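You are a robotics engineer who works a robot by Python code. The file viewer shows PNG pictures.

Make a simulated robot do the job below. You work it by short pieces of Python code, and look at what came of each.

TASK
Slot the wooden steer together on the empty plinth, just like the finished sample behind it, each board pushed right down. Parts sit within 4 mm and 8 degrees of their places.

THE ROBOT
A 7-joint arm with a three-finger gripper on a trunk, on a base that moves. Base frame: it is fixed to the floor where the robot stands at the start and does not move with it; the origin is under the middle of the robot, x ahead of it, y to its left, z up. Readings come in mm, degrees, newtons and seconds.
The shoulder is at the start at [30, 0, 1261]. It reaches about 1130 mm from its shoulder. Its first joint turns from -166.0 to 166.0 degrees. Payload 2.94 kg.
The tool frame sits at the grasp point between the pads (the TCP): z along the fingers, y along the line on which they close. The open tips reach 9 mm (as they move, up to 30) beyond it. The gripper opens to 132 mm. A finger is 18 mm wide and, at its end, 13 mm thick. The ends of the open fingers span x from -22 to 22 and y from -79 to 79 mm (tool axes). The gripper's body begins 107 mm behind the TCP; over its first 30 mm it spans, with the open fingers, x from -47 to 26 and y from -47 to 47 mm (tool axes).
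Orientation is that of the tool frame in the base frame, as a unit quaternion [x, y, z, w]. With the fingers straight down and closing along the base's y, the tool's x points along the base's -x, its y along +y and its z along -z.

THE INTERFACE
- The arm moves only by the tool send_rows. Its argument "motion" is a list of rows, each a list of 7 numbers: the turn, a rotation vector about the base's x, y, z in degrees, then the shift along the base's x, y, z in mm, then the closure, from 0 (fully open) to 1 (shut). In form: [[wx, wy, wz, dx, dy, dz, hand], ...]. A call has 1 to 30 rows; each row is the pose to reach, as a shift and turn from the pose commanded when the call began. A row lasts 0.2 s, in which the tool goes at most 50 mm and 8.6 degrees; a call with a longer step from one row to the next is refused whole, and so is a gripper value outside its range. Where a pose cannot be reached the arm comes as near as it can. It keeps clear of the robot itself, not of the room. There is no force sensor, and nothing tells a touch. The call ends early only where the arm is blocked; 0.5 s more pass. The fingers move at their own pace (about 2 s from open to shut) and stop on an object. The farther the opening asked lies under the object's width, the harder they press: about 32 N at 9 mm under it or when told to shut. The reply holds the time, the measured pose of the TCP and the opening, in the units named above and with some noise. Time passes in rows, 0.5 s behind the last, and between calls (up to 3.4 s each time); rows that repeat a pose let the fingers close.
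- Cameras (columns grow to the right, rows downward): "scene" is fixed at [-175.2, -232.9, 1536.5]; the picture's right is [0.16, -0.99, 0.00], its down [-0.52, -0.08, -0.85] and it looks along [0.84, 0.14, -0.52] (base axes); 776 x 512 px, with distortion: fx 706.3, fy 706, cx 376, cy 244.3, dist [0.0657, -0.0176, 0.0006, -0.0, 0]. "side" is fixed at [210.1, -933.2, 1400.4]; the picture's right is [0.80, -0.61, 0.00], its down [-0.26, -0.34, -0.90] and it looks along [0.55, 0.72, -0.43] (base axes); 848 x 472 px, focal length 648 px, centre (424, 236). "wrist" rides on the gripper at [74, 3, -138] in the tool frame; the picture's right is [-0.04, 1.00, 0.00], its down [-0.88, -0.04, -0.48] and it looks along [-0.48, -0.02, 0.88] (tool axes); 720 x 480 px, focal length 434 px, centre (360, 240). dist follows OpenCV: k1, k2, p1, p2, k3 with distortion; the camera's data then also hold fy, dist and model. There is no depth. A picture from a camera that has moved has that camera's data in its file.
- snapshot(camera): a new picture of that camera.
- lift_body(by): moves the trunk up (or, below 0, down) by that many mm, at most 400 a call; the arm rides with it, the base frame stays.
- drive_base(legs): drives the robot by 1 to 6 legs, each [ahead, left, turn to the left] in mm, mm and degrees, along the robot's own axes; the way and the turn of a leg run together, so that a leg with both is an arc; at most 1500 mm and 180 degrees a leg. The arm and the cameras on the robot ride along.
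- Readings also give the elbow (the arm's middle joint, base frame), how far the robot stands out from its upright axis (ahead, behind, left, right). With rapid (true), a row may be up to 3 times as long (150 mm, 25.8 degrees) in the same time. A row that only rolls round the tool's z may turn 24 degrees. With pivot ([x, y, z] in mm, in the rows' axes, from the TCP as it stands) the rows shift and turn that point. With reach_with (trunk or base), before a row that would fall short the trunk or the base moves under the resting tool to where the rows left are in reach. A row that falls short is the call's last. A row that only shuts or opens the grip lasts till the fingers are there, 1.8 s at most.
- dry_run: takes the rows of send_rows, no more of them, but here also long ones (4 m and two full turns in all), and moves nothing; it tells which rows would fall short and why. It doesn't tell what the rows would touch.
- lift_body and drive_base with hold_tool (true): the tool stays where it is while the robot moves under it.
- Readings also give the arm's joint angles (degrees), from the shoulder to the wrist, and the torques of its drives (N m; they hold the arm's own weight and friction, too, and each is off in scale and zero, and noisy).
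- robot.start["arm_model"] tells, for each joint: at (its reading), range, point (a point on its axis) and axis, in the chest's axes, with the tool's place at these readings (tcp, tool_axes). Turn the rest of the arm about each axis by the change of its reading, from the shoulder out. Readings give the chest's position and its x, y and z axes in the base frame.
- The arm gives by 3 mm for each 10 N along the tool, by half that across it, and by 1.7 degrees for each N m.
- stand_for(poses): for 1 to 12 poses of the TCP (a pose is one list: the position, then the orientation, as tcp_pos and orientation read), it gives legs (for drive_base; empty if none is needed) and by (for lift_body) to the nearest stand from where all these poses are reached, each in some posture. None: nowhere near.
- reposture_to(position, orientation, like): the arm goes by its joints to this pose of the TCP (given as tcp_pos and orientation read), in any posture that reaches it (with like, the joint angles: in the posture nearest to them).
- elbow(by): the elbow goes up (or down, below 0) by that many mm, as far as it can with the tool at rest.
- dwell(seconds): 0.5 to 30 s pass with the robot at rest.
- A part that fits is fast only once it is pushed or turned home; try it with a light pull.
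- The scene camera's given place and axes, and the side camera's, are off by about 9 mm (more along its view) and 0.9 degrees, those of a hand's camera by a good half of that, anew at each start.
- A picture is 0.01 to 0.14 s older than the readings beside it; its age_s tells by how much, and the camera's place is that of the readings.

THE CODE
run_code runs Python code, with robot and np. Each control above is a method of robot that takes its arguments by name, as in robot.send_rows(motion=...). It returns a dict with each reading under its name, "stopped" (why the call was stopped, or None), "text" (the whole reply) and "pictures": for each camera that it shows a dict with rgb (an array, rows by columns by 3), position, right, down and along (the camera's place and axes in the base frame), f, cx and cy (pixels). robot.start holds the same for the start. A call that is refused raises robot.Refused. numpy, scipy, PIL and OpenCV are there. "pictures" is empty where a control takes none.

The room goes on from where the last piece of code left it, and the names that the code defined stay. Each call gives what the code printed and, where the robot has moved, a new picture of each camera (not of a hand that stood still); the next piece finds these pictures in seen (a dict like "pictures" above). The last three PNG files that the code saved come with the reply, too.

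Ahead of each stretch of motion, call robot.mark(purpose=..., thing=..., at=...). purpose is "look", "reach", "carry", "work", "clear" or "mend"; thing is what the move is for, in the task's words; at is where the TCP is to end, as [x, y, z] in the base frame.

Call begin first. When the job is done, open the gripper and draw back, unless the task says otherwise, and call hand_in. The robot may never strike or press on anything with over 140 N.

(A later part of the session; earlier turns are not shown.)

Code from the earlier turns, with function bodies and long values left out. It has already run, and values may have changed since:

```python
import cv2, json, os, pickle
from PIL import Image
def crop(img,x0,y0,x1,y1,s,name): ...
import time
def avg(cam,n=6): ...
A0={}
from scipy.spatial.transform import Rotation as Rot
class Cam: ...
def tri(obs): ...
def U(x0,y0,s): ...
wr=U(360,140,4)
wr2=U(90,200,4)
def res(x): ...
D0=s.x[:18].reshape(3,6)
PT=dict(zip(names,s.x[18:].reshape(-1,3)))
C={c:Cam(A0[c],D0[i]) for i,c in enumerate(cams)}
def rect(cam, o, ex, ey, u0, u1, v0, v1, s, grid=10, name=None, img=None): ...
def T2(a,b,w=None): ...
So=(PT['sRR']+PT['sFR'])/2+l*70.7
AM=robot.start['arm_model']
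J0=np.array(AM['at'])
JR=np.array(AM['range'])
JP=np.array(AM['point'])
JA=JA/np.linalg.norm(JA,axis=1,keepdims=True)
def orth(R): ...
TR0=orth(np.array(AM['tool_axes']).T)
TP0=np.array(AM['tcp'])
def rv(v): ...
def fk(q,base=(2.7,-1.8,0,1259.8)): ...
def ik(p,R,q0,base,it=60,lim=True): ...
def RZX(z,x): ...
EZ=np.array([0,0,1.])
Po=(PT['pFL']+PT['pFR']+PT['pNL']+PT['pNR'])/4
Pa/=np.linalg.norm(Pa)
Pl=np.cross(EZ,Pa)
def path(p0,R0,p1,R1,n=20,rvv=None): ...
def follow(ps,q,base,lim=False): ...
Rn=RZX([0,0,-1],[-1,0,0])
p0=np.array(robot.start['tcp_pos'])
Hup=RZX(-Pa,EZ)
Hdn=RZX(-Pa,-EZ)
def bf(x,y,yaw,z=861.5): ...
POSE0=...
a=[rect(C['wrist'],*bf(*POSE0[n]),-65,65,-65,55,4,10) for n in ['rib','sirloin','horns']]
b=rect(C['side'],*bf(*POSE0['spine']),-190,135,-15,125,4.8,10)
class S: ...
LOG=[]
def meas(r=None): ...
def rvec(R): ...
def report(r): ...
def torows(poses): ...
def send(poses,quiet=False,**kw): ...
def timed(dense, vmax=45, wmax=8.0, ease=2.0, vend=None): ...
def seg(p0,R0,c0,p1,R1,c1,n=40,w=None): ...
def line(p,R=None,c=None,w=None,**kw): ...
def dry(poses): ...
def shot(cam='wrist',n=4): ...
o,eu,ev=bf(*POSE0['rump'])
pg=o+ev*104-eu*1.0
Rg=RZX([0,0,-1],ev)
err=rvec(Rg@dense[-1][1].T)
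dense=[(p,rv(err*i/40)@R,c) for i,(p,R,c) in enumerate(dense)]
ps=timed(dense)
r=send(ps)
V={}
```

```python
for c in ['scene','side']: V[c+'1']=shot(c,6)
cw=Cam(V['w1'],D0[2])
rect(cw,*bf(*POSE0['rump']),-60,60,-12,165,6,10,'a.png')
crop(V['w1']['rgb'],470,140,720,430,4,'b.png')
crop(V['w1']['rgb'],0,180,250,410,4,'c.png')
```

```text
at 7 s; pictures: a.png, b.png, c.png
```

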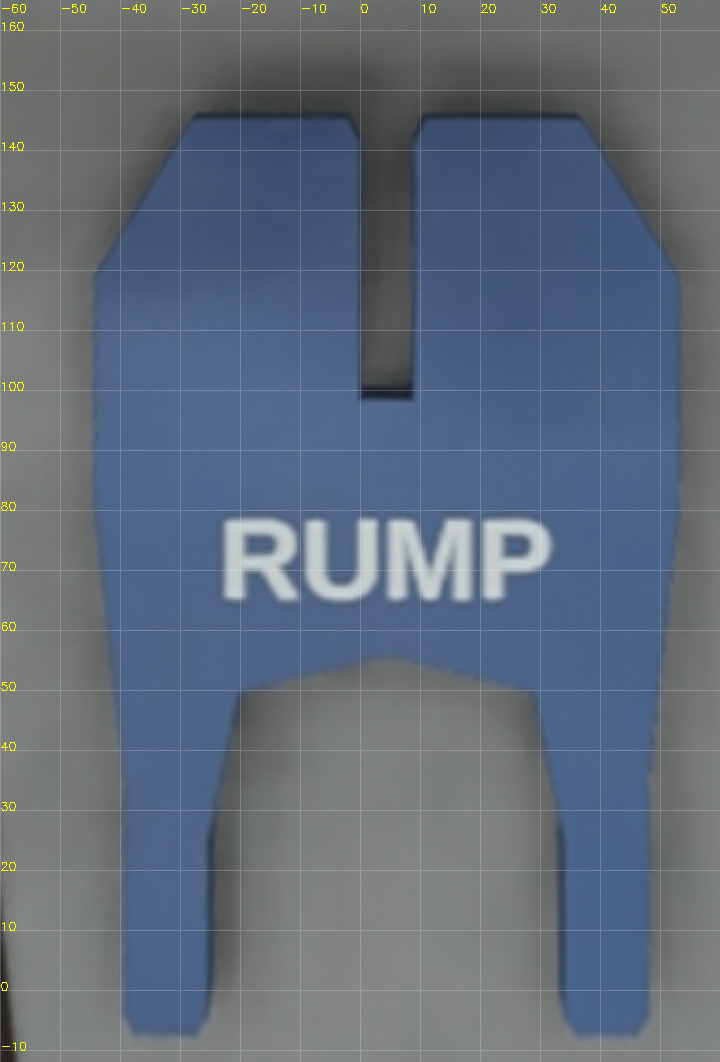

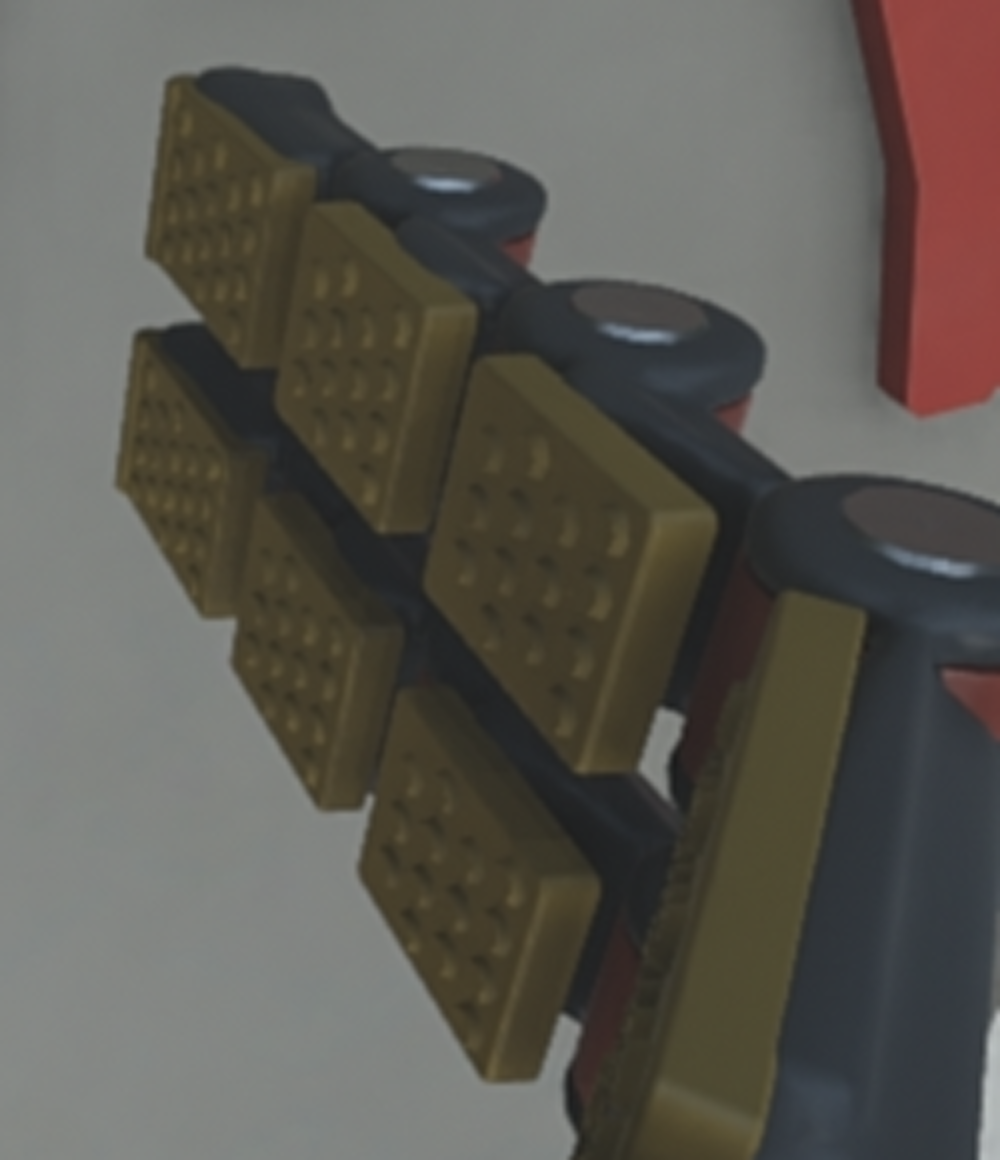

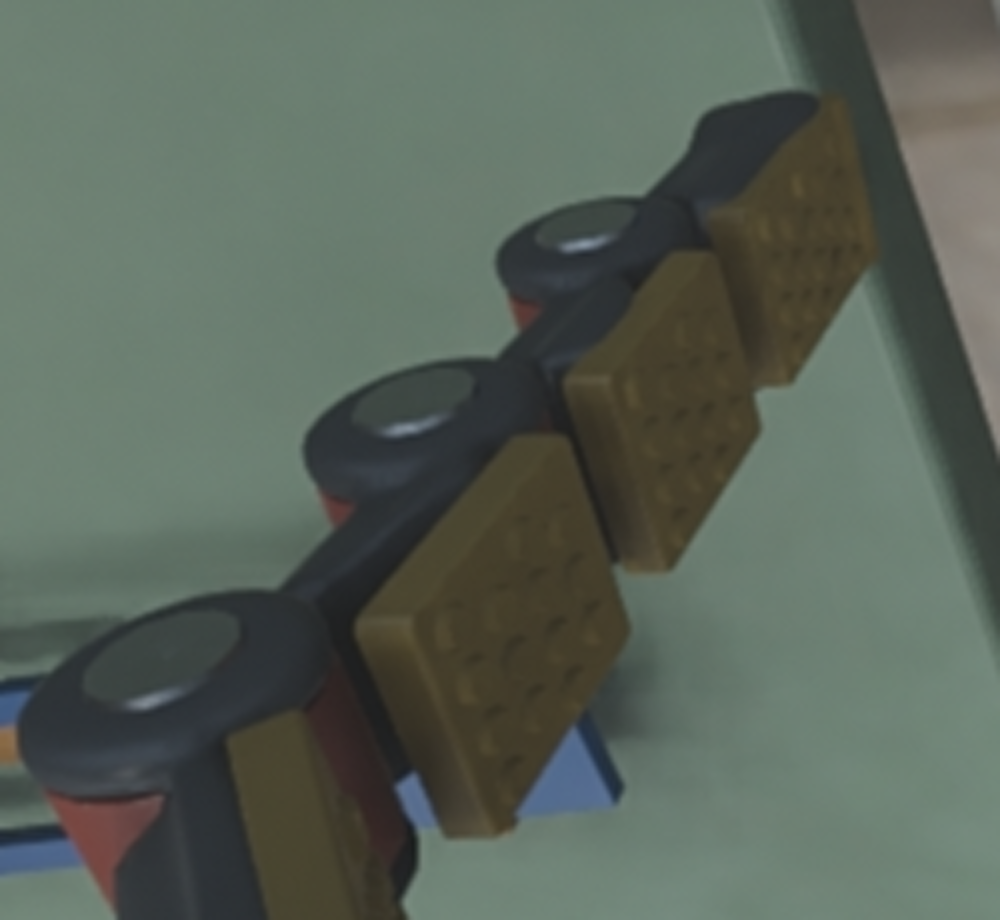

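```python
src=r'''
from scipy.ndimage import map_coordinates
PR={}   # name -> [value, prior mean, sigma]
def par(n,v,s,m=None):
    v=np.atleast_1d(np.array(v,float)); PR[n]=[v.copy(),v.copy() if m is None else np.atleast_1d(np.array(m,float)),np.ones_like(v)*s]
def vals(): return {k:v[0] for k,v in PR.items()}
SH={}
def shape(n,pts,sym=True,sig=1.5):
    pts=np.array(pts,float); us=np.unique(pts[:,0]); vs=np.unique(pts[:,1])
    v=np.r_[us,vs]; s=np.where(v==0,1e-3,sig); par('s_'+n,v,s)
    SH[n]=(np.searchsorted(us,pts[:,0]),len(us)+np.searchsorted(vs,pts[:,1]),sym)
def outline(n,P):
    iu,iv,sym=SH[n]; v=P['s_'+n]; h=np.stack([v[iu],v[iv]],1)
    if sym:
        m=h[::-1]*[-1,1]
        h=np.vstack([h,m[(1 if abs(h[-1,0])<0.1 else 0):(-1 if abs(h[0,0])<0.1 else None)]])
    a=np.sum(h[:,0]*np.roll(h[:,1],-1)-np.roll(h[:,0],-1)*h[:,1])
    return h if a>0 else h[::-1]
def flatR(yaw):
    c,s=np.cos(np.radians(yaw)),np.sin(np.radians(yaw)); return np.array([[s,c,0],[-c,s,0],[0,0,1.]])
def box2(a,b,c=(0,0)): return np.array([[-a,-b],[a,-b],[a,b],[-a,b]])+np.array(c)
def plframe(P,n='plinth'):
    x,y,yaw=P[n][:3]; return np.array([x,y,P['zt'][0]+P['hp'][0]]),flatR(yaw)   # u = tail way, v = far side
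RTC=None
def viewpose(vn,P):
    p,R=V[vn]['meas']; n=P.get('n_'+vn)
    return (p,R) if n is None else (p+n[:3],rv(n[3:])@R)
def camof(vn,P):
    v=V[vn]; k=v['kind']; c=Cam(v,P['d_'+k])
    if k=='wrist':
        p,R=viewpose(vn,P); d=P['d_wrist']
        c.p=p+R@(WP+WR@d[:3]); c.R=R@WR@rv(d[3:6])
    return c
def geom(key,P,vn):
    # returns outline, origin, R (u,v,w), thickness ; front face at w=0, back at w=-T
    T=P['T'][0]; kind,n=key.split(':')[:2]
    if kind=='flat':
        x,y,yaw=P['p_'+n]; return outline(n,P),np.array([x,y,P['zt'][0]+T]),flatR(yaw),T
    if kind=='pl':
        o,R=plframe(P,n); return box2(*P['pdim']),o,R,P['hp'][0]
    if kind=='hole':
        o,R=plframe(P); a,l1,l2,wa,wl=P['hdim']; i=int(n)
        return box2(wa,wl,[(-a,l1),(-a,-l1),(a,l2),(a,-l2)][i])[::-1],o,R,0
    if kind=='hand':
        p,R=viewpose(vn,P); h=P['h_'+key[5:]]; R0=HR[key[5:]]
        return outline(n,P),p+R@h[:3],R@rv(h[3:])@R0,T
    if kind=='set':
        o,R=plframe(P); h=P['a_'+key[4:]]; R0=AR[key[4:]]
        return outline(n,P),o+R@h[:3],R@rv(h[3:])@R0,T
HR={};AR={}
def inpoly(poly,q):
    x,y=q[...,0,None],q[...,1,None]; x0,y0=poly[:,0],poly[:,1]; x1,y1=np.roll(x0,-1),np.roll(y0,-1)
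    with np.errstate(all='ignore'): c=((y0>y)!=(y1>y))&(x<(x1-x0)*(y-y0)/(y1-y0)+x0)
    return c.sum(-1)%2==1
def hits(X,cp,g,eps=0.6):
    poly,o,R,T=g
    if T==0: return np.zeros(len(X),bool)
    a=(X-o)@R; d=(cp-o)@R-a; L=np.linalg.norm(d,axis=1); d=d/L[:,None]
    with np.errstate(all='ignore'):
        t0=(-0.05-a[:,2])/d[:,2]; t1=(-T+0.05-a[:,2])/d[:,2]
    lo=np.maximum(np.minimum(t0,t1),eps); hi=np.minimum(np.minimum(np.maximum(t0,t1),L),lo+300)
    ts=lo[:,None]+(hi-lo)[:,None]*np.linspace(0,1,25)
    q=a[:,None,:2]+ts[...,None]*d[:,None,:2]
    return (hi>lo)&inpoly(poly,q).any(1)
def tipz(gap):
    return 30-(LK-np.sqrt(LK*LK-((gap-G0)/2)**2))
LK=56.;G0=44.
def fingers(vn,P,m=1.5):
    p,R=viewpose(vn,P); g=V[vn]['gap']/2; z=tipz(2*g); out=[]
    for sg,xm in((1,24+m),(-1,11+m)):
        poly=np.array([[g-m,z+m],[g+14+m,z+m],[g+22+m,z-28],[g+22+m,z-90],[45,-112],[15,-107],[g-m,z-80]])*[sg,1]
        out.append((poly,p+R@[xm,0,0],R@np.array([[0,0,1],[1,0,0],[0,1,0.]]),2*xm))
    out.append((np.array([[-48,-107],[48,-107],[48,-190],[-48,-190.]]),p+R@[27,0,0],R@np.array([[0,0,1],[1,0,0],[0,1,0.]]),75))
    return out
def measure(vn,keys,P=None,rng=2.5,occ=(),step=2.5,minc=10,sep=3.2,back=True):
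    P=P or vals(); c=camof(vn,P); img=V[vn]['rgb'].astype(float); H,W=img.shape[:2]
    G={k:geom(k,P,vn) for k in list(keys)+list(occ)}; O=list(G.values())+fingers(vn,P); out={}
    for k in keys:
        poly,o,R,T=G[k]; n=len(poly); rec=[]; cl=(c.p-o)@R
        for i in range(n):
            A,B=poly[i],poly[(i+1)%n]; e=B-A; nn=np.array([e[1],-e[0]])/np.linalg.norm(e)
            sidevis=T>0 and (cl[:2]-A)@nn>0
            for w in (0,1):
                facevis=cl[2]>0 if w==0 else cl[2]<-T
                if w==1 and (T==0 or not back and not facevis): continue
                if not(facevis or sidevis): continue
                f=lambda t,w=w:o+np.c_[A+np.outer(t,e),-T*w*np.ones(len(t))]@R.T
                E=f(np.array([0,1.]))
                if ((E-c.p)@c.R[:,2]).min()<20: continue
                ab=c.proj(E); L=np.linalg.norm(ab[1]-ab[0])
                if L<5.5: continue
                m=int(min(max(1,(L-5)//step+1),40)); t=np.linspace(2.7/L,1-2.7/L,m) if m>1 else np.array([.5])
                X=f(t); uv=c.proj(X); tg=(ab[1]-ab[0])/L; nr=np.array([tg[1],-tg[0]])
                ok=(uv[:,0]>6)&(uv[:,0]<W-6)&(uv[:,1]>6)&(uv[:,1]<H-6)
                if T>0:
                    dsep=np.abs((c.proj(f(t,1-w))-uv)@nr); othervis=sidevis or not facevis
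                    if othervis: ok&=(dsep>sep)|(dsep<0.35)
                for g in O: ok&=~hits(X,c.p,g)
                if not ok.any(): continue
                t=t[ok]; uv=uv[ok]; s=np.arange(-rng-2,rng+2.01,0.25)
                q=uv[:,None,None,:]+s[None,:,None,None]*nr+np.array([-1,0,1.])[None,None,:,None]*tg-0.5
                pr=np.stack([map_coordinates(img[...,ch],[q[...,1],q[...,0]],order=1) for ch in range(3)],-1).mean(2)
                gr=np.linalg.norm(pr[:,4:]-pr[:,:-4],axis=2); sg=s[2:-2]
                for j in range(len(t)):
                    g=gr[j]; wv=g*np.exp(-0.5*(sg/(rng*0.8))**2)*(np.abs(sg)<=rng)
                    a=wv.argmax()
                    for _ in range(8):
                        if 0<a<len(g)-1 and max(g[a-1],g[a+1])>g[a]: a+=1 if g[a+1]>g[a-1] else -1
                    if abs(sg[a])>rng or g[a]<minc*0.5: continue
                    sl=slice(max(a-5,0),a+6); ww=np.clip(g[sl]-0.55*g[a],0,None); off=(ww*sg[sl]).sum()/ww.sum()
                    rec.append([i,w,t[j],*(uv[j]+off*nr),*nr])
        if rec: out[k]=np.array(rec)
    return out
def eres(vn,M,P):
    c=camof(vn,P); r=[]
    for k,m in M.items():
        poly,o,R,T=geom(k,P,vn); i=m[:,0].astype(int); q=poly[i]+(poly[(i+1)%len(poly)]-poly[i])*m[:,2:3]
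        r.append(((c.proj(o+np.c_[q,-T*m[:,1]]@R.T)-m[:,3:5])*m[:,5:7]).sum(1))
    return np.concatenate(r) if r else np.zeros(0)
def solve(MS,free,extra=None,sig=0.5,it=6,verbose=True):
    P={k:v[0].copy() for k,v in PR.items()}; free=[f for f in dict.fromkeys(free) if f in PR]
    idx=[(f,j) for f in free for j in range(len(P[f]))]
    sg=np.concatenate([PR[f][2] for f in free]); mu=np.concatenate([PR[f][1] for f in free])
    class Spy(dict):
        def __getitem__(s,k): s.used.add(k); return dict.__getitem__(s,k)
        def get(s,k,d=None): s.used.add(k); return dict.get(s,k,d)
    blocks=[(lambda P,vn=vn,k=k,m=m:eres(vn,{k:m},P)/sig,True) for vn,M in MS.items() for k,m in M.items()]
    blocks+=[(e,False) for e in (extra or [])]
    deps=[]
    for b,_ in blocks:
        s=Spy(P); s.used=set(); b(s); deps.append([j for j,(f,_) in enumerate(idx) if f in s.used])
    for k in range(it):
        x=np.array([P[f][j] for f,j in idx]); Hh=np.diag(1/sg**2); g=(x-mu)/sg**2
        for (b,rob),dp in zip(blocks,deps):
            r=b(P); w=1/(1+(r/(1.0 if k>1 else 2.5))**2) if rob else np.ones(len(r)); J=np.zeros((len(r),len(dp)))
            for a,jj in enumerate(dp):
                f,j=idx[jj]; P[f][j]+=1e-3; J[:,a]=(b(P)-r)/1e-3; P[f][j]-=1e-3
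            Hh[np.ix_(dp,dp)]+=J.T@(J*w[:,None]); g[dp]+=J.T@(r*w)
        dx=-np.linalg.solve(Hh,g)
        for (f,j),d in zip(idx,dx): P[f][j]+=d
    sd=np.sqrt(np.diag(np.linalg.inv(Hh))); SD={}
    for (f,j),s in zip(idx,sd): SD.setdefault(f,[]).append(s)
    for f in free: PR[f][0]=P[f]
    if verbose: print({vn:(len(eres(vn,M,P)),round(float(np.median(np.abs(eres(vn,M,P)))),2)) for vn,M in MS.items() if M})
    return {f:np.array(s) for f,s in SD.items()}
def overlay(vn,keys,box=None,s=2,name='a.png',M=None,P=None):
    P=P or vals(); c=camof(vn,P); img=V[vn]['rgb']; x0,y0,x1,y1=box or (0,0,img.shape[1],img.shape[0])
    im=cv2.resize(np.ascontiguousarray(img[y0:y1,x0:x1]),None,fx=s,fy=s,interpolation=cv2.INTER_CUBIC)
    for k in keys:
        poly,o,R,T=geom(k,P,vn)
        for w,col in((-T,(0,255,255)),(0,(0,255,0))):
            X=o+np.c_[poly,w*np.ones(len(poly))]@R.T
            if ((X-c.p)@c.R[:,2]).min()<10: continue
            uv=(c.proj(X)-[x0,y0])*s-0.5
            cv2.polylines(im,[np.round(uv*16).astype(np.int32)],True,col,1,cv2.LINE_AA,4)
    for m in (M or {}).values():
        for uv in m[:,3:5]: cv2.circle(im,tuple(np.round(((uv-[x0,y0])*s-0.5)*16).astype(int).tolist()),20,(255,0,255),-1,cv2.LINE_AA,4)
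    if name: Image.fromarray(im).save(name)
    return im
'''
open('/workdir/fit.py','w').write(src); exec(src)
V['w0']['meas']=meas(robot.start); V['w0']['gap']=132.2
V['scene0']=A0['scene']; V['side0']=A0['side']
for k in ['scene0','side0']: V[k]['meas']=meas(robot.start); V[k]['gap']=132.2
for k in V: V[k]['kind']='wrist' if k[0]=='w' else k.rstrip('0123456789')
for k in ['w0','w1']:
    c=Cam(V[k]); p,R=V[k]['meas']; print((c.p-p)@R, np.round(R.T@c.R,4).tolist())
c=Cam(V['w1']); p,R=V['w1']['meas']; WP=(c.p-p)@R; WR=R.T@c.R
for k,i,s in [('scene',0,1),('side',1,1),('wrist',2,.55)]: par('d_'+k,D0[i],np.array([4,4,7,.52,.52,.52])*s,np.zeros(6))
for k in ['w0','w1']: par('n_'+k,np.zeros(6),[.3,.3,.3,.08,.08,.08])
par('zt',853.5,10); par('T',8,0.5); par('hp',25.5,2); par('pdim',[131,70.7],2); par('hdim',[70.5,26.45,36.55,4.4,7.4],1)
par('plinth',[Po[0],Po[1],9.9],20); par('sample',[So[0],So[1],120.2],20)
shape('rump',[(4.4,105.7),(4.4,149),(6.4,152.8),(32,152.8),(48.6,126.5),(48.6,88),(43.6,42),(43.6,3),(42,0),(31,0),(29.5,3),(29.5,35),(24.6,57),(0,63)])
shape('chuck',[(4.4,105.7),(4.4,149),(6.4,152.8),(27,152.8),(43,126.5),(43,88),(33.5,42),(33.5,3),(32,0),(21,0),(19.4,3),(19.4,35),(14.4,57),(0,63)])
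shape('rib',[(29,40),(46,12),(46,-27),(28,-48),(6.4,-48),(4.4,-44),(4.4,0)])
shape('sirloin',[(28,40),(44.5,12),(44.5,-16),(26.5,-37),(6.4,-37),(4.4,-33),(4.4,0)])
shape('strip',[(26.5,40),(43,12),(43,-21),(25,-43),(6.4,-43),(4.4,-39),(4.4,0)])
shape('horns',[(41,19),(60,36),(47,5),(25,0.5),(40,-9),(22,-19),(6.4,-19),(4.4,-15),(4.4,0)])
def sl(u,v0,v1,d):  # slot walking in +u (d=1) or -u
    k=np.sign(v1-v0)*4
    return [(u-6.4*d,v0),(u-4.4*d,v0+k),(u-4.4*d,v1),(u+4.4*d,v1),(u+4.4*d,v0+k),(u+6.4*d,v0)]
sp=[(-93,0)]+sl(-70.5,0,37,1)+sl(70.5,0,37,1)+[(91,0),(97.5,57),(105.5,57),(106,3),(116,-6),(116,67),(102,79)]+sl(35.3,79,50,-1)+sl(0.01,79,50,-1)+sl(-35.3,79,50,-1)+[(-62,79),(-87,92),(-107,114)]+sl(-122,114,101,-1)+[(-141,114),(-174,70),(-159,52),(-124,58)]
shape('spine',sp,sym=False)
for n,p in POSE0.items(): par('p_'+n,p,20)
for n,d in {'rump':(-1,-1.5,0),'chuck':(0,-1,.6),'rib':(1,0,1.5),'sirloin':(-.5,0,0),'strip':(0,0,3),'horns':(0,0,-.5),'spine':(1,0,0)}.items():
    o,eu,ev=bf(*POSE0[n]); q=o+eu*d[0]+ev*d[1]; PR['p_'+n][0][:]=[q[0],q[1],POSE0[n][2]+d[2]]
FL=['flat:'+n for n in POSE0]; PL=['pl:plinth']+['hole:%d'%i for i in range(4)]
# point observations: pad tip corners and rump corners for the first pull-in
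wa=U(470,140,4); wb=U(0,180,4)
TIP={'w0':[(22,1,wr(742,101)),(4,1,wr(714,291)),(-4,1,wr(700,369)),(-22,1,wr(674,527)),(9,-1,wr2(358,58)),(-9,-1,wr2(400,222))],
     'w1':[(22,1,wa(166,79)),(4,1,wa(146,255)),(-4,1,wa(135,332)),(-22,1,wa(116,484)),(9,-1,wb(843,98)),(-9,-1,wb(879,254))]}
par('tz_w0',9,0.5); par('tz_w1',18,5); par('tipin',[0.3,0.0],[0.5,0.5])
def tipres(P):
    r=[]
    for vn,l in TIP.items():
        c=camof(vn,P); p,R=viewpose(vn,P)
        for x,sg,uv in l:
            xc=13*np.sign(x) if sg>0 else 0
            X=np.array([x-np.sign(x-xc)*P['tipin'][0],sg*(V[vn]['gap']/2+P['tipin'][1]),P['tz_'+vn][0]]); r+=list((c.proj(p+R@X)-uv)/0.7)
    return np.array(r)
o,eu,ev=bf(*POSE0['rump']); RP=[((-4.4,105.7),(0,98.2)),((32,152.8),(36.3,145.3)),((-32,152.8),(-27.7,145.3)),((42,0),(46.3,-7.5)),((-42,0),(-37.7,-7.5))]
RP=[(a,cw.proj(o+eu*b[0]+ev*b[1])) for a,b in RP]
def rpres(P):
    _,o,R,T=geom('flat:rump',P,'w1'); c=camof('w1',P); return np.concatenate([(c.proj(o+R@[a[0],a[1],0])-uv)/0.5 for a,uv in RP])
KEYS={'scene1':FL+PL+['pl:sample'],'side1':FL+PL+['pl:sample'],'w0':['flat:rib','flat:sirloin','flat:horns','pl:sample']+PL}
MS={vn:measure(vn,k,rng=2) for vn,k in KEYS.items()}
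base_free=['d_scene','d_side','d_wrist','n_w0','n_w1','zt','hp','T','pdim','hdim','plinth','sample','tz_w0','tz_w1','tipin']+['p_'+n for n in POSE0]
t0=time.time(); sd=solve(MS,base_free,[tipres,rpres]); print(time.time()-t0)
KEYS['w1']=['flat:rump','flat:chuck']
for rep in range(3):
    MS={vn:measure(vn,k,rng=[4,2,1.5][rep] if vn=='w1' else [2,1.5,1.5][rep]) for vn,k in KEYS.items()}
    sd=solve(MS,base_free+['s_'+n for n in POSE0],[tipres])
for f in base_free: print(f,PR[f][0],sd[f])
print(tipres(vals())*0.7)
overlay('w1',KEYS['w1'],(250,0,720,330),3,'a.png',MS['w1']); overlay('scene1',KEYS['scene1'],(100,210,580,430),3,'b.png',MS['scene1']);
```

```text
[  71.67    2.04 -138.36] [[-0.0447, -0.8782, -0.4762], [0.999, -0.0398, -0.0204], [-0.001, -0.4766, 0.8791]]
[  75.61    4.26 -138.35] [[-0.0432, -0.8774, -0.4778], [0.9991, -0.0392, -0.0184], [-0.0026, -0.4781, 0.8783]]
{'scene1': (827, 0.15), 'side1': (990, 0.1), 'w0': (287, 0.33)}
1.3620686531066895
{'scene1': (792, 0.13), 'side1': (942, 0.1), 'w0': (300, 0.24), 'w1': (519, 0.16)}
{'scene1': (758, 0.13), 'side1': (915, 0.09), 'w0': (301, 0.24), 'w1': (415, 0.11)}
{'scene1': (771, 0.12), 'side1': (939, 0.1), 'w0': (297, 0.23), 'w1': (414, 0.11)}
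d_scene [ 3.18 -8.93  4.46  0.12  0.45 -0.11] [1.31 0.95 1.14 0.04 0.07 0.04]
d_side [ 9.68  1.9   2.18 -0.09 -0.56 -0.46] [1.41 0.98 1.41 0.03 0.07 0.04]
d_wrist [-1.72  1.77  1.58  0.56  0.18 -0.05] [0.3  0.36 0.84 0.09 0.08 0.06]
n_w0 [-0.13  0.03  0.13  0.07  0.    0.03] [0.29 0.29 0.29 0.07 0.07 0.06]
n_w1 [ 0.06  0.02 -0.16  0.02 -0.04 -0.06] [0.3  0.29 0.29 0.07 0.08 0.07]
zt [854.41] [0.87]
hp [25.67] [0.09]
T [7.53] [0.08]
pdim [130.86  70.58] [0.16 0.1 ]
hdim [70.31 26.19 36.39  4.39  7.42] [0.2  0.49 0.29 0.19 0.26]
plinth [ 583.67 -129.63   10.11] [0.35 0.38 0.08]
sample [ 709.82 -436.37  120.67] [0.69 0.63 0.08]
tz_w0 [9.1] [0.49]
tz_w1 [17.83] [0.57]
tipin [0.15 0.43] [0.09 0.29]
p_rump [628.6  253.32   3.93] [0.51 0.35 0.09]
p_chuck [696.67  18.26  20.28] [0.56 0.41 0.16]
p_rib [ 851.38 -117.89    3.67] [0.86 0.49 0.47]
p_sirloin [ 735.42 -166.91   14.07] [0.75 0.48 0.44]
p_strip [905.26 197.99  16.43] [1.1  0.68 1.14]
p_horns [938.46  27.99   6.76] [0.89 0.76 0.48]
p_spine [ 927.14 -440.45   10.1 ] [0.92 0.82 0.16]
[ 0.39  0.89 -0.23 -0.74 -0.04 -0.31 -0.1  -0.32 -0.24  0.12 -0.02  0.41  0.23 -0.12 -0.36 -0.07 -0.05 -0.09 -0.14  0.1   0.33 -0.23  0.11  0.79]
at 7 s; pictures: a.png, b.png
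```

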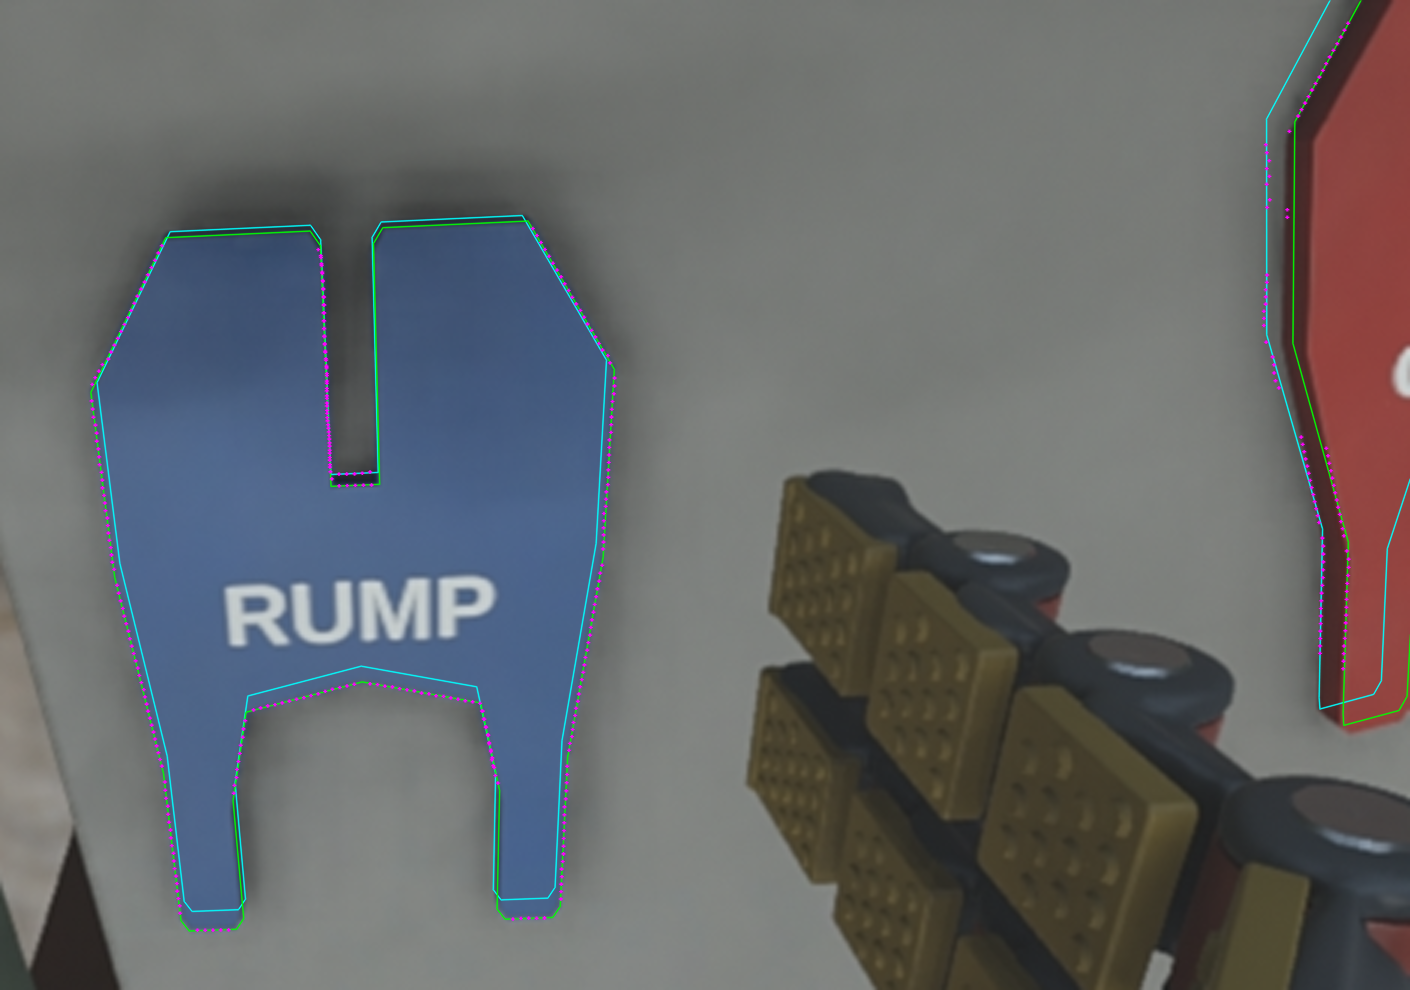

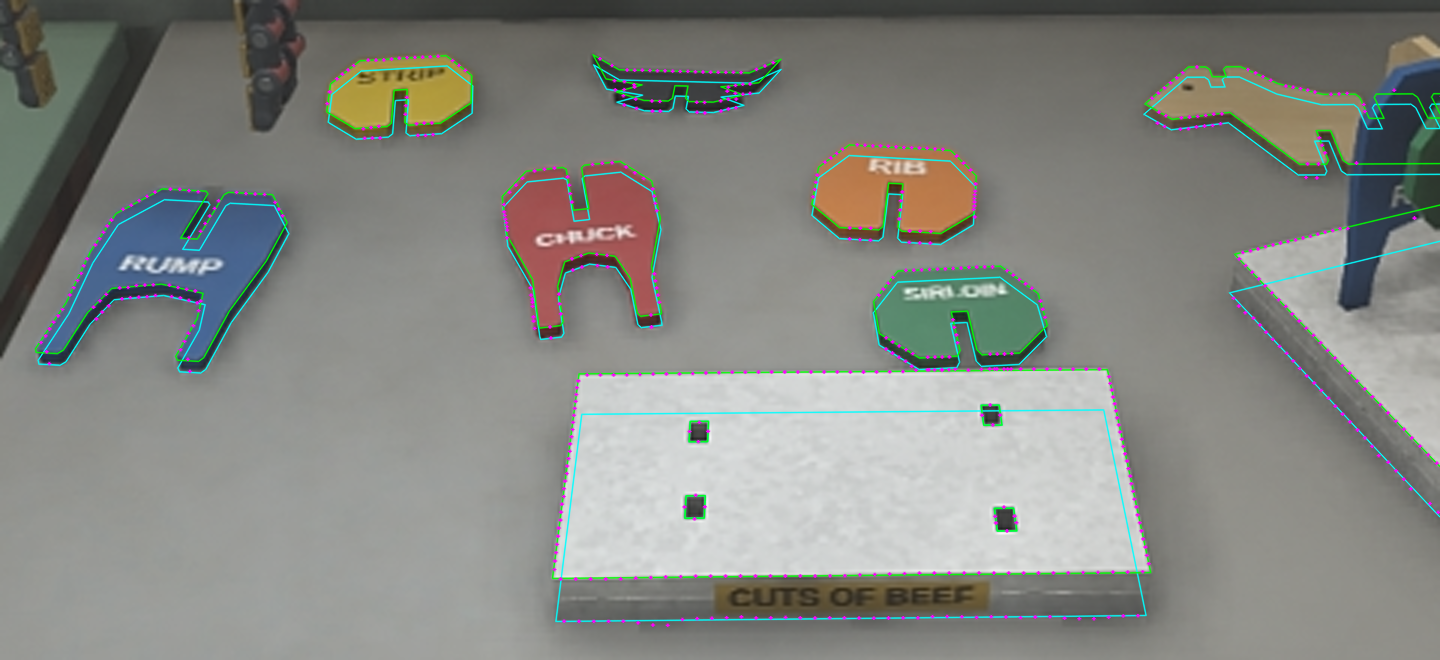

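```python
LK=60.;G0=41.
def clos(g): return float(np.clip(1-g/132.2,0,1))
def offs():
    p,R=meas(); return p-S.p, R@S.R.T
def tgt(p,R):
    dp,dR=offs(); return np.array(p,float)-dp, dR.T@R
P=vals(); _,o,Rb,T=geom('flat:rump',P,'w1')
pg=o+Rb[:,1]*107; pg[2]=P['zt'][0]+tipz(105)+15; Rg=RZX([0,0,-1],Rb[:,1]); print(pg,tipz(105),tipz(96))
r=send(line(*tgt(pg,Rg),clos(105),vmax=25))
def addw(n,k=4):
    V[n]=shot('wrist',k); V[n]['kind']='wrist'; par('n_'+n,np.zeros(6),[.3,.3,.3,.08,.08,.08])
    c=Cam(V[n]); p,R=V[n]['meas']; print(n,'cam-tcp (base)',c.p-p-R@np.array([73.64,3.15,-138.35]),'rot',rvec(R.T@c.R@WR.T))
def addf(cam,n,k=4):
    V[n]=shot(cam,k); V[n]['kind']=cam
addw('w2')
overlay('w2',['flat:rump'],None,2,'a.png');
```

```text
[735.34 260.66 890.17] 20.75431016179808 23.326822519253852
t 8.4 stop None | p [737.1 260.9 890.4] dp [-0.52  1.09  2.93] dR [-0.11 -0.   -0.14] gap 104.5 
  q [-20.2, 55.5, 18.2, 58.4, -0.3, 47.4, -163.6] tq [-0.76, -37.94, -30.34, -11.84, 0.25, -0.02, -0.03] base [2.7, -1.8, -0.0] chest 1260.7
w2 cam-tcp (base) [ 0.3  -0.73  0.2 ] rot [-0.04  0.26 -0.11]
at 8 s; pictures: scene, wrist, side, a.png
```

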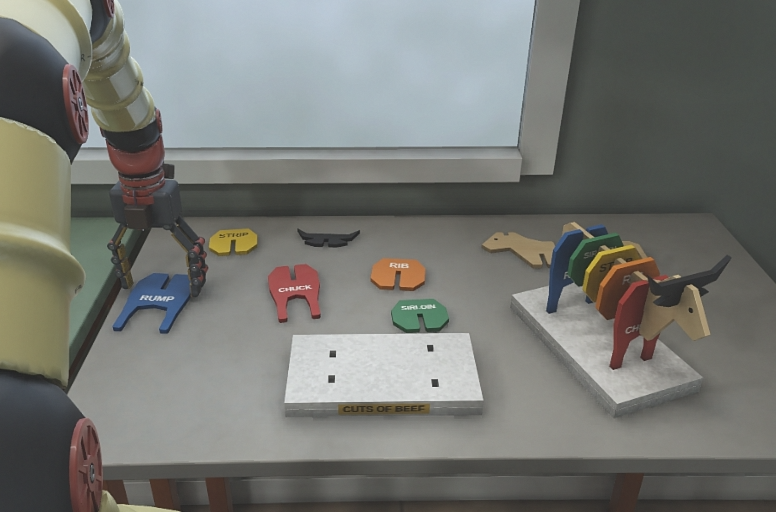

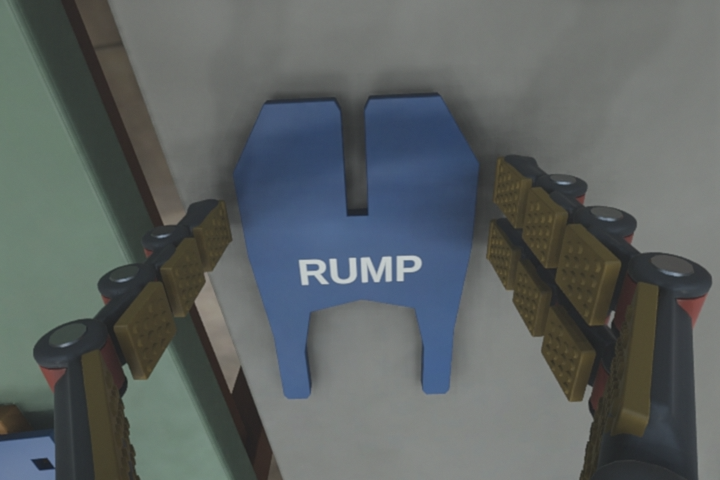

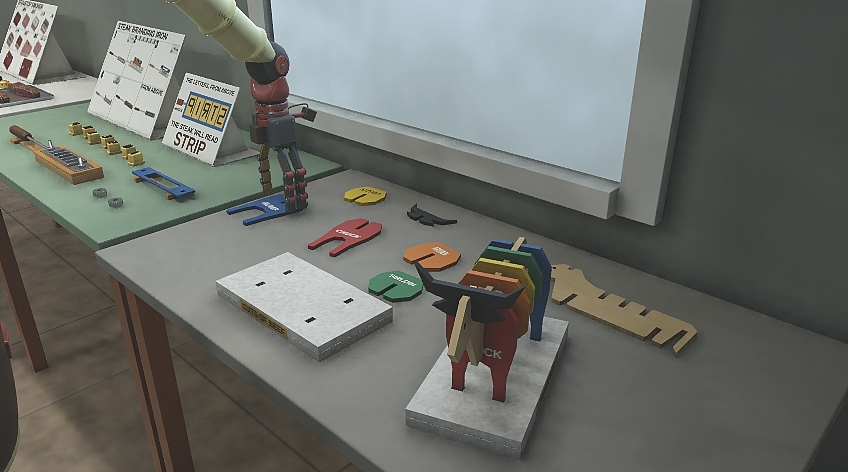

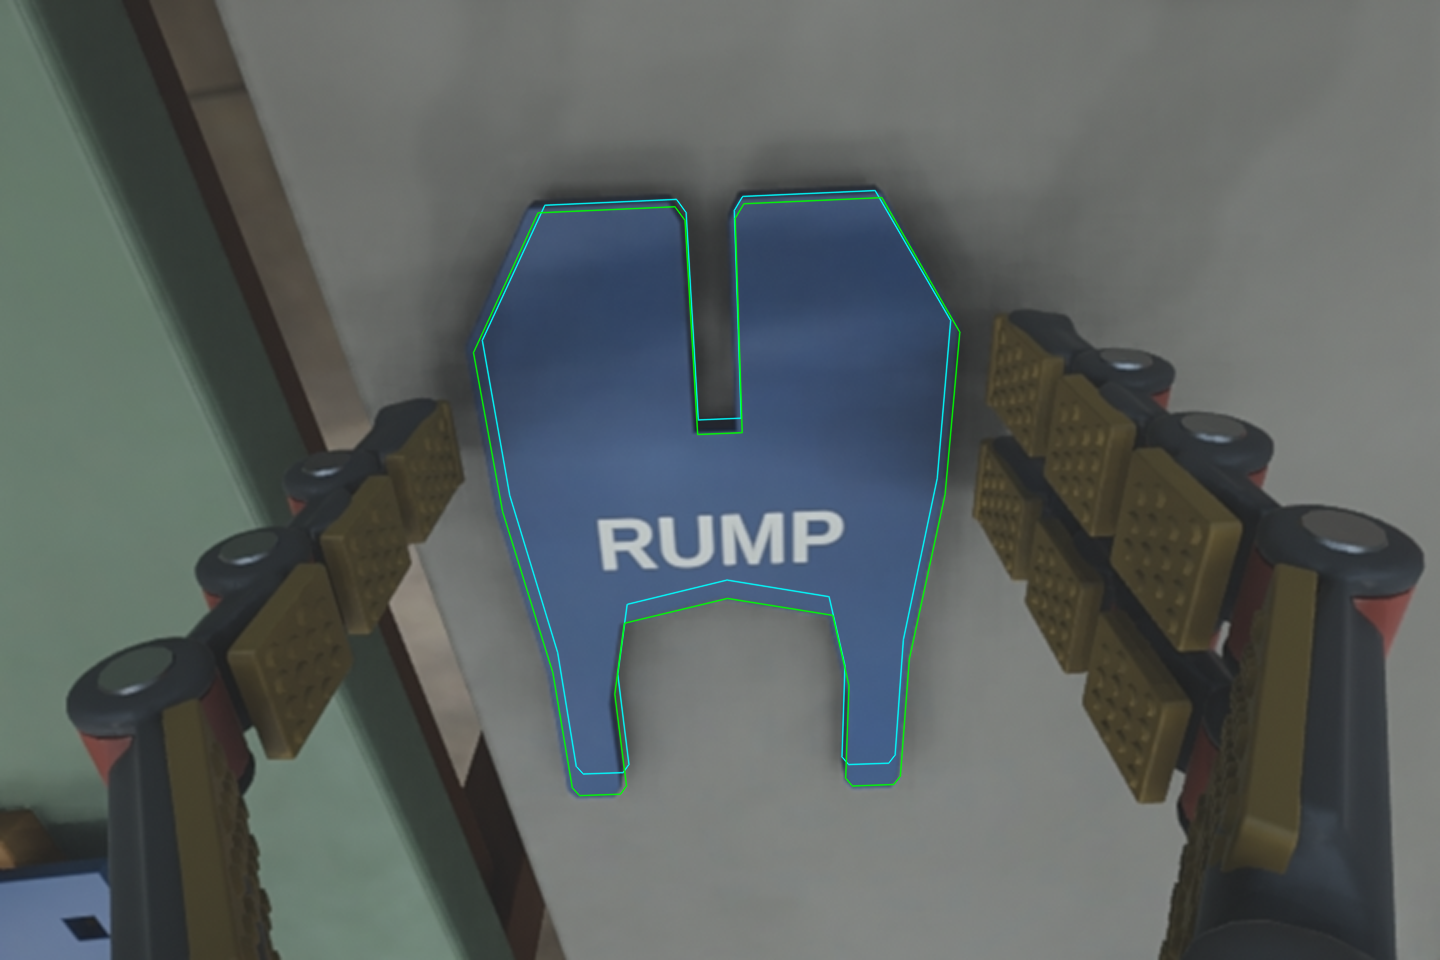

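```python
Ws=[]
for k in ['w0','w1','w2']:
    c=Cam(V[k]); p,R=V[k]['meas']; Ws.append(R.T@c.R); V[k]['read']=V[k]['meas']
WR=Rot.from_matrix(Ws).mean().as_matrix(); WP=np.array([73.7,3.1,-138.4]); print(WR.T)
def toolfromcam(q):
    c=Cam(q); R=c.R@WR.T; return c.p-R@WP,R
for k in ['w0','w1','w2']:
    V[k]['meas']=toolfromcam(V[k]); 
    if 'cmd' in V[k] and k!='w0': print(k,V[k]['meas'][0]-V[k]['cmd'][0],rvec(V[k]['meas'][1]@V[k]['cmd'][1].T))
    PR['n_'+k][0][:]=0; PR['n_'+k][2][:]=[.2,.2,.2,.05,.05,.05]
def now():
    return toolfromcam(robot.snapshot(camera='wrist')['pictures']['wrist'])
def offs():
    p,R=now(); return p-S.p, R@S.R.T
def addw(n,k=4):
    V[n]=shot('wrist',k); V[n]['kind']='wrist'; par('n_'+n,np.zeros(6),[.2,.2,.2,.05,.05,.05])
    V[n]['read']=V[n]['meas']; V[n]['meas']=toolfromcam(V[n]); p,R=V[n]['meas']
    print(n,'tool',p,'tool-cmd',p-S.p,rvec(R@S.R.T))
def addf(cam,n,k=4):
    V[n]=shot(cam,k); V[n]['kind']=cam; V[n]['meas']=now()
TIP['w2']=[(22,1,np.array([994,318])/2),(4,1,np.array([987,402])/2),(-4,1,np.array([981,441])/2),(-22,1,np.array([973,514])/2),(9,-1,np.array([448,402])/2),(-9,-1,np.array([465,478])/2)]
par('tz_w2',21,5)
KEYS['w2']=['flat:rump']; base_free+=['n_w2','tz_w2']
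MS['w1'].pop('flat:chuck',None)
shape('chuck',[(4.4,105.7),(4.4,149),(6.4,152.8),(27,152.8),(43,126.5),(43,88),(33.5,42),(33.5,3),(32,0),(21,0),(19.4,3),(19.4,35),(14.4,57),(0,63)])
MS['w2']=measure('w2',KEYS['w2'],rng=4)
sd=solve(MS,base_free,[tipres])
for rep in range(3):
    MS={vn:measure(vn,k,rng=[4,2,1.5][rep] if vn in('w1','w2') else [2,1.5,1.5][rep]) for vn,k in KEYS.items()}
    sd=solve(MS,base_free+['s_'+n for n in POSE0],[tipres])
for f in base_free: print(f,PR[f][0],sd[f])
print(outline('rump',vals())[:14].tolist())
overlay('w1',KEYS['w1'],(560,0,720,260),4,'a.png',MS['w1']);
```

```text
[[-0.04  1.   -0.  ]
 [-0.88 -0.04 -0.48]
 [-0.48 -0.02  0.88]]
w1 [-0.58 -0.22  2.8 ] [-0.03  0.24 -0.11]
w2 [0.08 0.06 2.9 ] [-0.16 -0.15 -0.04]
{'scene1': (771, 0.13), 'side1': (939, 0.1), 'w0': (297, 0.24), 'w1': (316, 0.1), 'w2': (510, 0.17)}
{'scene1': (797, 0.12), 'side1': (946, 0.09), 'w0': (310, 0.26), 'w1': (442, 0.13), 'w2': (519, 0.13)}
{'scene1': (775, 0.12), 'side1': (938, 0.1), 'w0': (304, 0.27), 'w1': (471, 0.11), 'w2': (519, 0.15)}
{'scene1': (765, 0.12), 'side1': (935, 0.1), 'w0': (296, 0.27), 'w1': (471, 0.12), 'w2': (522, 0.14)}
d_scene [  5.61 -12.79   4.09   0.13   0.4   -0.11] [1.2  0.89 0.96 0.04 0.06 0.04]
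d_side [12.91 -0.75  1.25 -0.06 -0.6  -0.47] [1.19 0.91 1.21 0.03 0.06 0.03]
d_wrist [-0.79 -0.68  0.1   0.18  0.25 -0.12] [0.2  0.31 0.76 0.06 0.06 0.05]
n_w0 [-0.09  0.11  0.11  0.07  0.01  0.01] [0.2  0.2  0.19 0.05 0.05 0.04]
n_w1 [ 0.4   0.41  0.31  0.06 -0.02  0.03] [0.16 0.15 0.16 0.05 0.05 0.04]
zt [857.73] [0.75]
hp [25.65] [0.09]
T [7.48] [0.06]
pdim [130.89  70.54] [0.13 0.08]
hdim [70.32 26.19 36.35  4.38  7.37] [0.2  0.49 0.29 0.19 0.26]
plinth [ 585.83 -130.94   10.13] [0.27 0.3  0.07]
sample [ 712.17 -437.64  120.69] [0.58 0.49 0.07]
tz_w0 [9.16] [0.48]
tz_w1 [17.91] [0.57]
tipin [0.21 0.71] [0.08 0.24]
p_rump [631.23 252.38   4.15] [0.36 0.19 0.06]
p_chuck [698.18  17.88  19.82] [0.51 0.31 0.13]
p_rib [ 853.59 -118.89    3.69] [0.81 0.39 0.47]
p_sirloin [ 737.83 -168.05   14.12] [0.65 0.39 0.43]
p_strip [907.6  197.18  16.41] [1.04 0.59 1.14]
p_horns [940.73  27.26   6.75] [0.82 0.68 0.48]
p_spine [ 929.43 -441.38   10.09] [0.79 0.7  0.15]
n_w2 [-0.35 -0.49 -0.45 -0.01  0.03 -0.01] [0.15 0.15 0.16 0.04 0.04 0.04]
tz_w2 [20.75] [0.58]
[[-4.604161450644995, 104.57364857551883], [-4.604161450644995, 147.79023956507444], [-6.44449505118182, 150.88215244190368], [-31.773827139834115, 150.88215244190368], [-48.210954493710574, 124.65452687175562], [-48.210954493710574, 87.07869563583068], [-43.30649878810636, 42.41717646097451], [-43.30649878810636, 2.9994400429954506], [-42.00165253182069, 3.7691309597504125e-06], [-31.00009689840167, 3.7691309597504125e-06], [-29.0501971791446, 2.9994400429954506], [-29.0501971791446, 34.3909659648769], [-24.49912509787248, 56.34196860820101], [-7.208470779592429e-07, 62.3591858249221]]
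at 8 s; pictures: a.png
```

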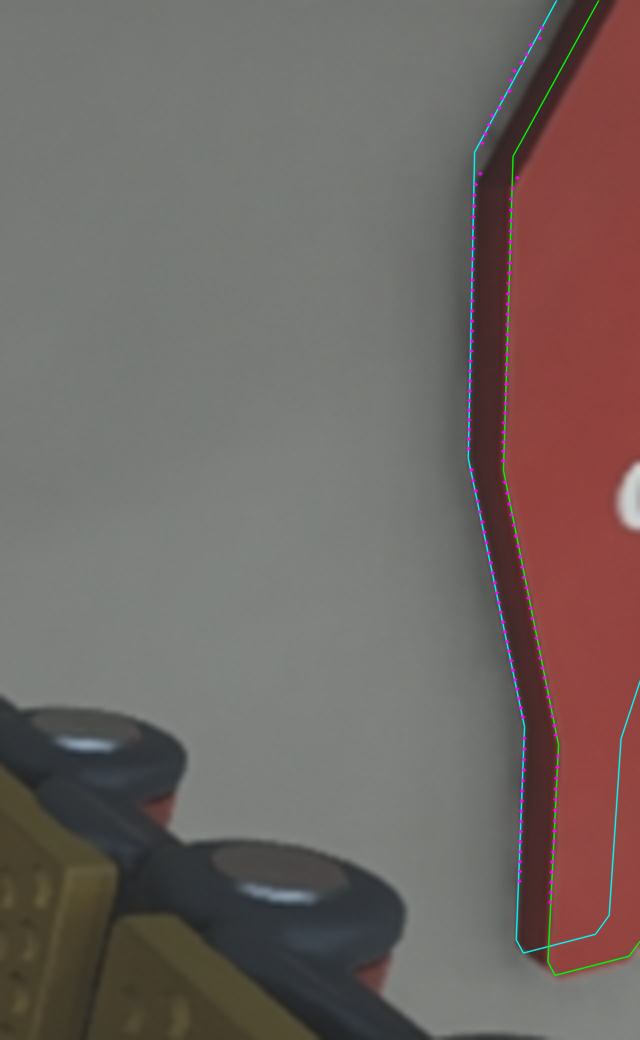

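```python
def setshape(n,old,new):
    v=PR['s_'+n]; iu,iv,_=SH[n]; j=[k for k in set(iv) if abs(v[1][k]-old)<1e-6]
    for k in j: v[0][k]=new; v[1][k]=new
for n in ['rump','chuck']:
    for a,b in [(105.7,104.5),(149,147.5),(152.8,151),(126.5,124.5),(88,87),(63,62.4),(57,56.3)]: setshape(n,a,b)
    print(PR['s_'+n][0])
for k in ['w0','w1','w2']: PR['n_'+k][2][:]=[.4,.4,.4,.12,.12,.12]
for rep in range(3):
    MS={vn:measure(vn,k,rng=2 if vn in('w1','w2') else 1.5) for vn,k in KEYS.items()}
    sd=solve(MS,base_free+['s_'+n for n in POSE0],[tipres])
for f in base_free[:12]+['p_rump','n_w2','tz_w2']: print(f,PR[f][0],sd[f])
print(PR['s_rump'][0],PR['s_chuck'][0])
P=vals()
for vn in MS:
    print(vn,{k:round(float(np.sqrt(np.mean(np.clip(eres(vn,{k:m},P),-1,1)**2))),2) for k,m in MS[vn].items()})
a=overlay('w1',KEYS['w1'],(640,0,720,260),4,None,MS['w1']); b=overlay('w2',KEYS['w2'],(220,80,500,410),3,None,MS['w2'])
Image.fromarray(np.hstack([a[:990],b])).save('a.png')
```

```text
[ -0.     4.6    6.44  24.5   29.05  31.    31.77  42.    43.31  48.21   0.     3.    34.39  42.42  56.3   62.4   87.   104.5  124.5  147.5  151.  ]
[ -0.     4.42   6.4   13.73  19.09  21.    27.29  32.    33.19  42.14   0.     3.    34.81  41.48  56.3   62.4   87.   104.5  124.5  147.5  151.  ]
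{'scene1': (762, 0.11), 'side1': (932, 0.1), 'w0': (297, 0.27), 'w1': (485, 0.1), 'w2': (519, 0.15)}
{'scene1': (764, 0.11), 'side1': (932, 0.1), 'w0': (295, 0.26), 'w1': (488, 0.1), 'w2': (519, 0.15)}
{'scene1': (768, 0.11), 'side1': (933, 0.1), 'w0': (297, 0.25), 'w1': (487, 0.1), 'w2': (519, 0.15)}
d_scene [  3.61 -12.38   5.61   0.12   0.48  -0.04] [1.33 0.95 1.12 0.04 0.07 0.04]
d_side [ 9.71 -0.57  3.13 -0.06 -0.5  -0.42] [1.44 0.96 1.4  0.03 0.07 0.04]
d_wrist [-0.77 -0.68  0.1   0.18  0.23 -0.12] [0.29 0.38 0.79 0.1  0.09 0.05]
n_w0 [-0.34  0.27  0.39  0.26  0.12  0.01] [0.38 0.38 0.37 0.09 0.09 0.07]
n_w1 [0.53 0.28 0.16 0.16 0.02 0.1 ] [0.3  0.29 0.29 0.09 0.1  0.07]
zt [857.88] [0.81]
hp [25.59] [0.09]
T [7.44] [0.05]
pdim [130.64  70.43] [0.15 0.09]
hdim [70.2  26.16 36.33  4.39  7.36] [0.2  0.49 0.29 0.19 0.26]
plinth [ 585.23 -130.08   10.01] [0.37 0.41 0.08]
sample [ 710.64 -436.4   120.58] [0.72 0.64 0.08]
p_rump [631.47 252.37   4.19] [0.48 0.32 0.09]
n_w2 [-0.35 -0.47 -0.66  0.02  0.1   0.02] [0.3  0.29 0.29 0.09 0.09 0.07]
tz_w2 [20.74] [0.58]
[  0.     4.62   6.4   24.46  28.98  31.    31.73  42.    43.25  48.13   0.     3.    34.48  42.45  56.29  62.29  86.83 104.47 124.46 147.5  150.68] [ -0.     4.38   6.4   13.73  19.1   21.    25.88  32.    33.16  42.22   0.     3.    34.78  41.99  56.34  62.38  87.2  104.5  124.3  147.5  150.8 ]
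scene1 {'flat:rump': 0.14, 'flat:chuck': 0.14, 'flat:rib': 0.17, 'flat:sirloin': 0.28, 'flat:strip': 0.14, 'flat:horns': 0.21, 'flat:spine': 0.5, 'pl:plinth': 0.27, 'hole:0': 0.16, 'hole:1': 0.19, 'hole:2': 0.13, 'hole:3': 0.2, 'pl:sample': 0.37}
side1 {'flat:rump': 0.42, 'flat:chuck': 0.16, 'flat:rib': 0.2, 'flat:sirloin': 0.16, 'flat:strip': 0.17, 'flat:horns': 0.26, 'flat:spine': 0.21, 'pl:plinth': 0.19, 'hole:0': 0.14, 'hole:1': 0.09, 'hole:2': 0.09, 'hole:3': 0.14, 'pl:sample': 0.4}
w0 {'flat:rib': 0.41, 'flat:sirloin': 0.37, 'flat:horns': 0.69, 'pl:sample': 0.47, 'pl:plinth': 0.46, 'hole:2': 0.11, 'hole:3': 0.17}
w1 {'flat:rump': 0.18, 'flat:chuck': 0.12}
w2 {'flat:rump': 0.21}
at 8 s; pictures: a.png
```

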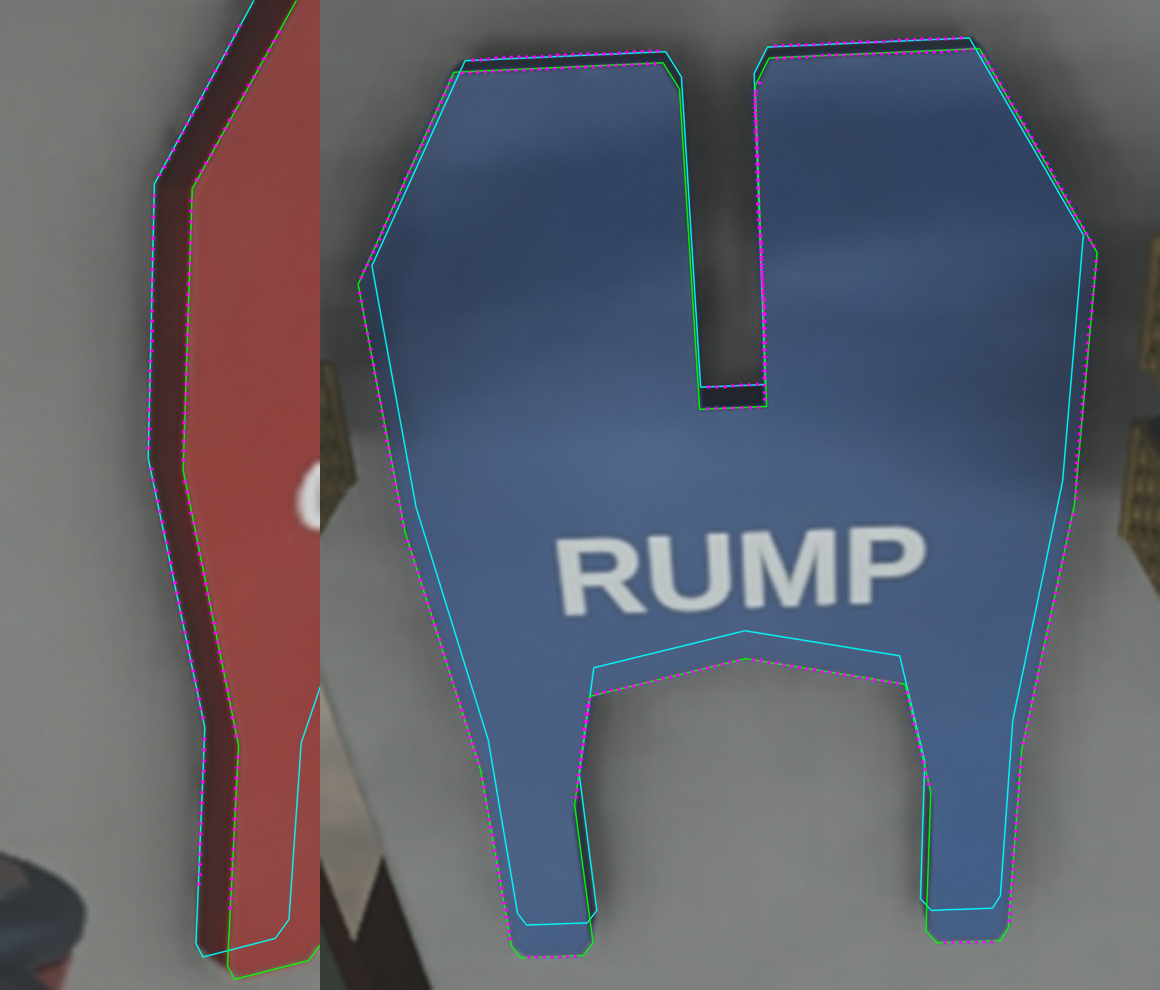

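```python
p=S.p+[0.15,0.4,-8.2]
ps=line(p,vmax=5); ps+=[(p,S.R,clos(85))]
r=send(ps)
addw('w3')
crop(V['w3']['rgb'],130,70,600,430,3,'a.png')
```

```text
t 10.3 stop None | p [737.2 260.1 881.8] dp [-0.57 -0.11  2.53] dR [-0.    0.   -0.02] gap 95.7 
  q [-20.2, 56.4, 18.2, 57.7, 0.0, 47.2, -163.8] tq [-0.5, -34.32, -26.81, -10.12, 0.11, -0.32, 0.0] base [2.7, -1.8, -0.0] chest 1258.9
w3 tool [738.22 261.05 884.36] tool-cmd [0.45 0.85 5.09] [0.18 0.01 0.  ]
at 10 s; pictures: scene, wrist, side, a.png
```

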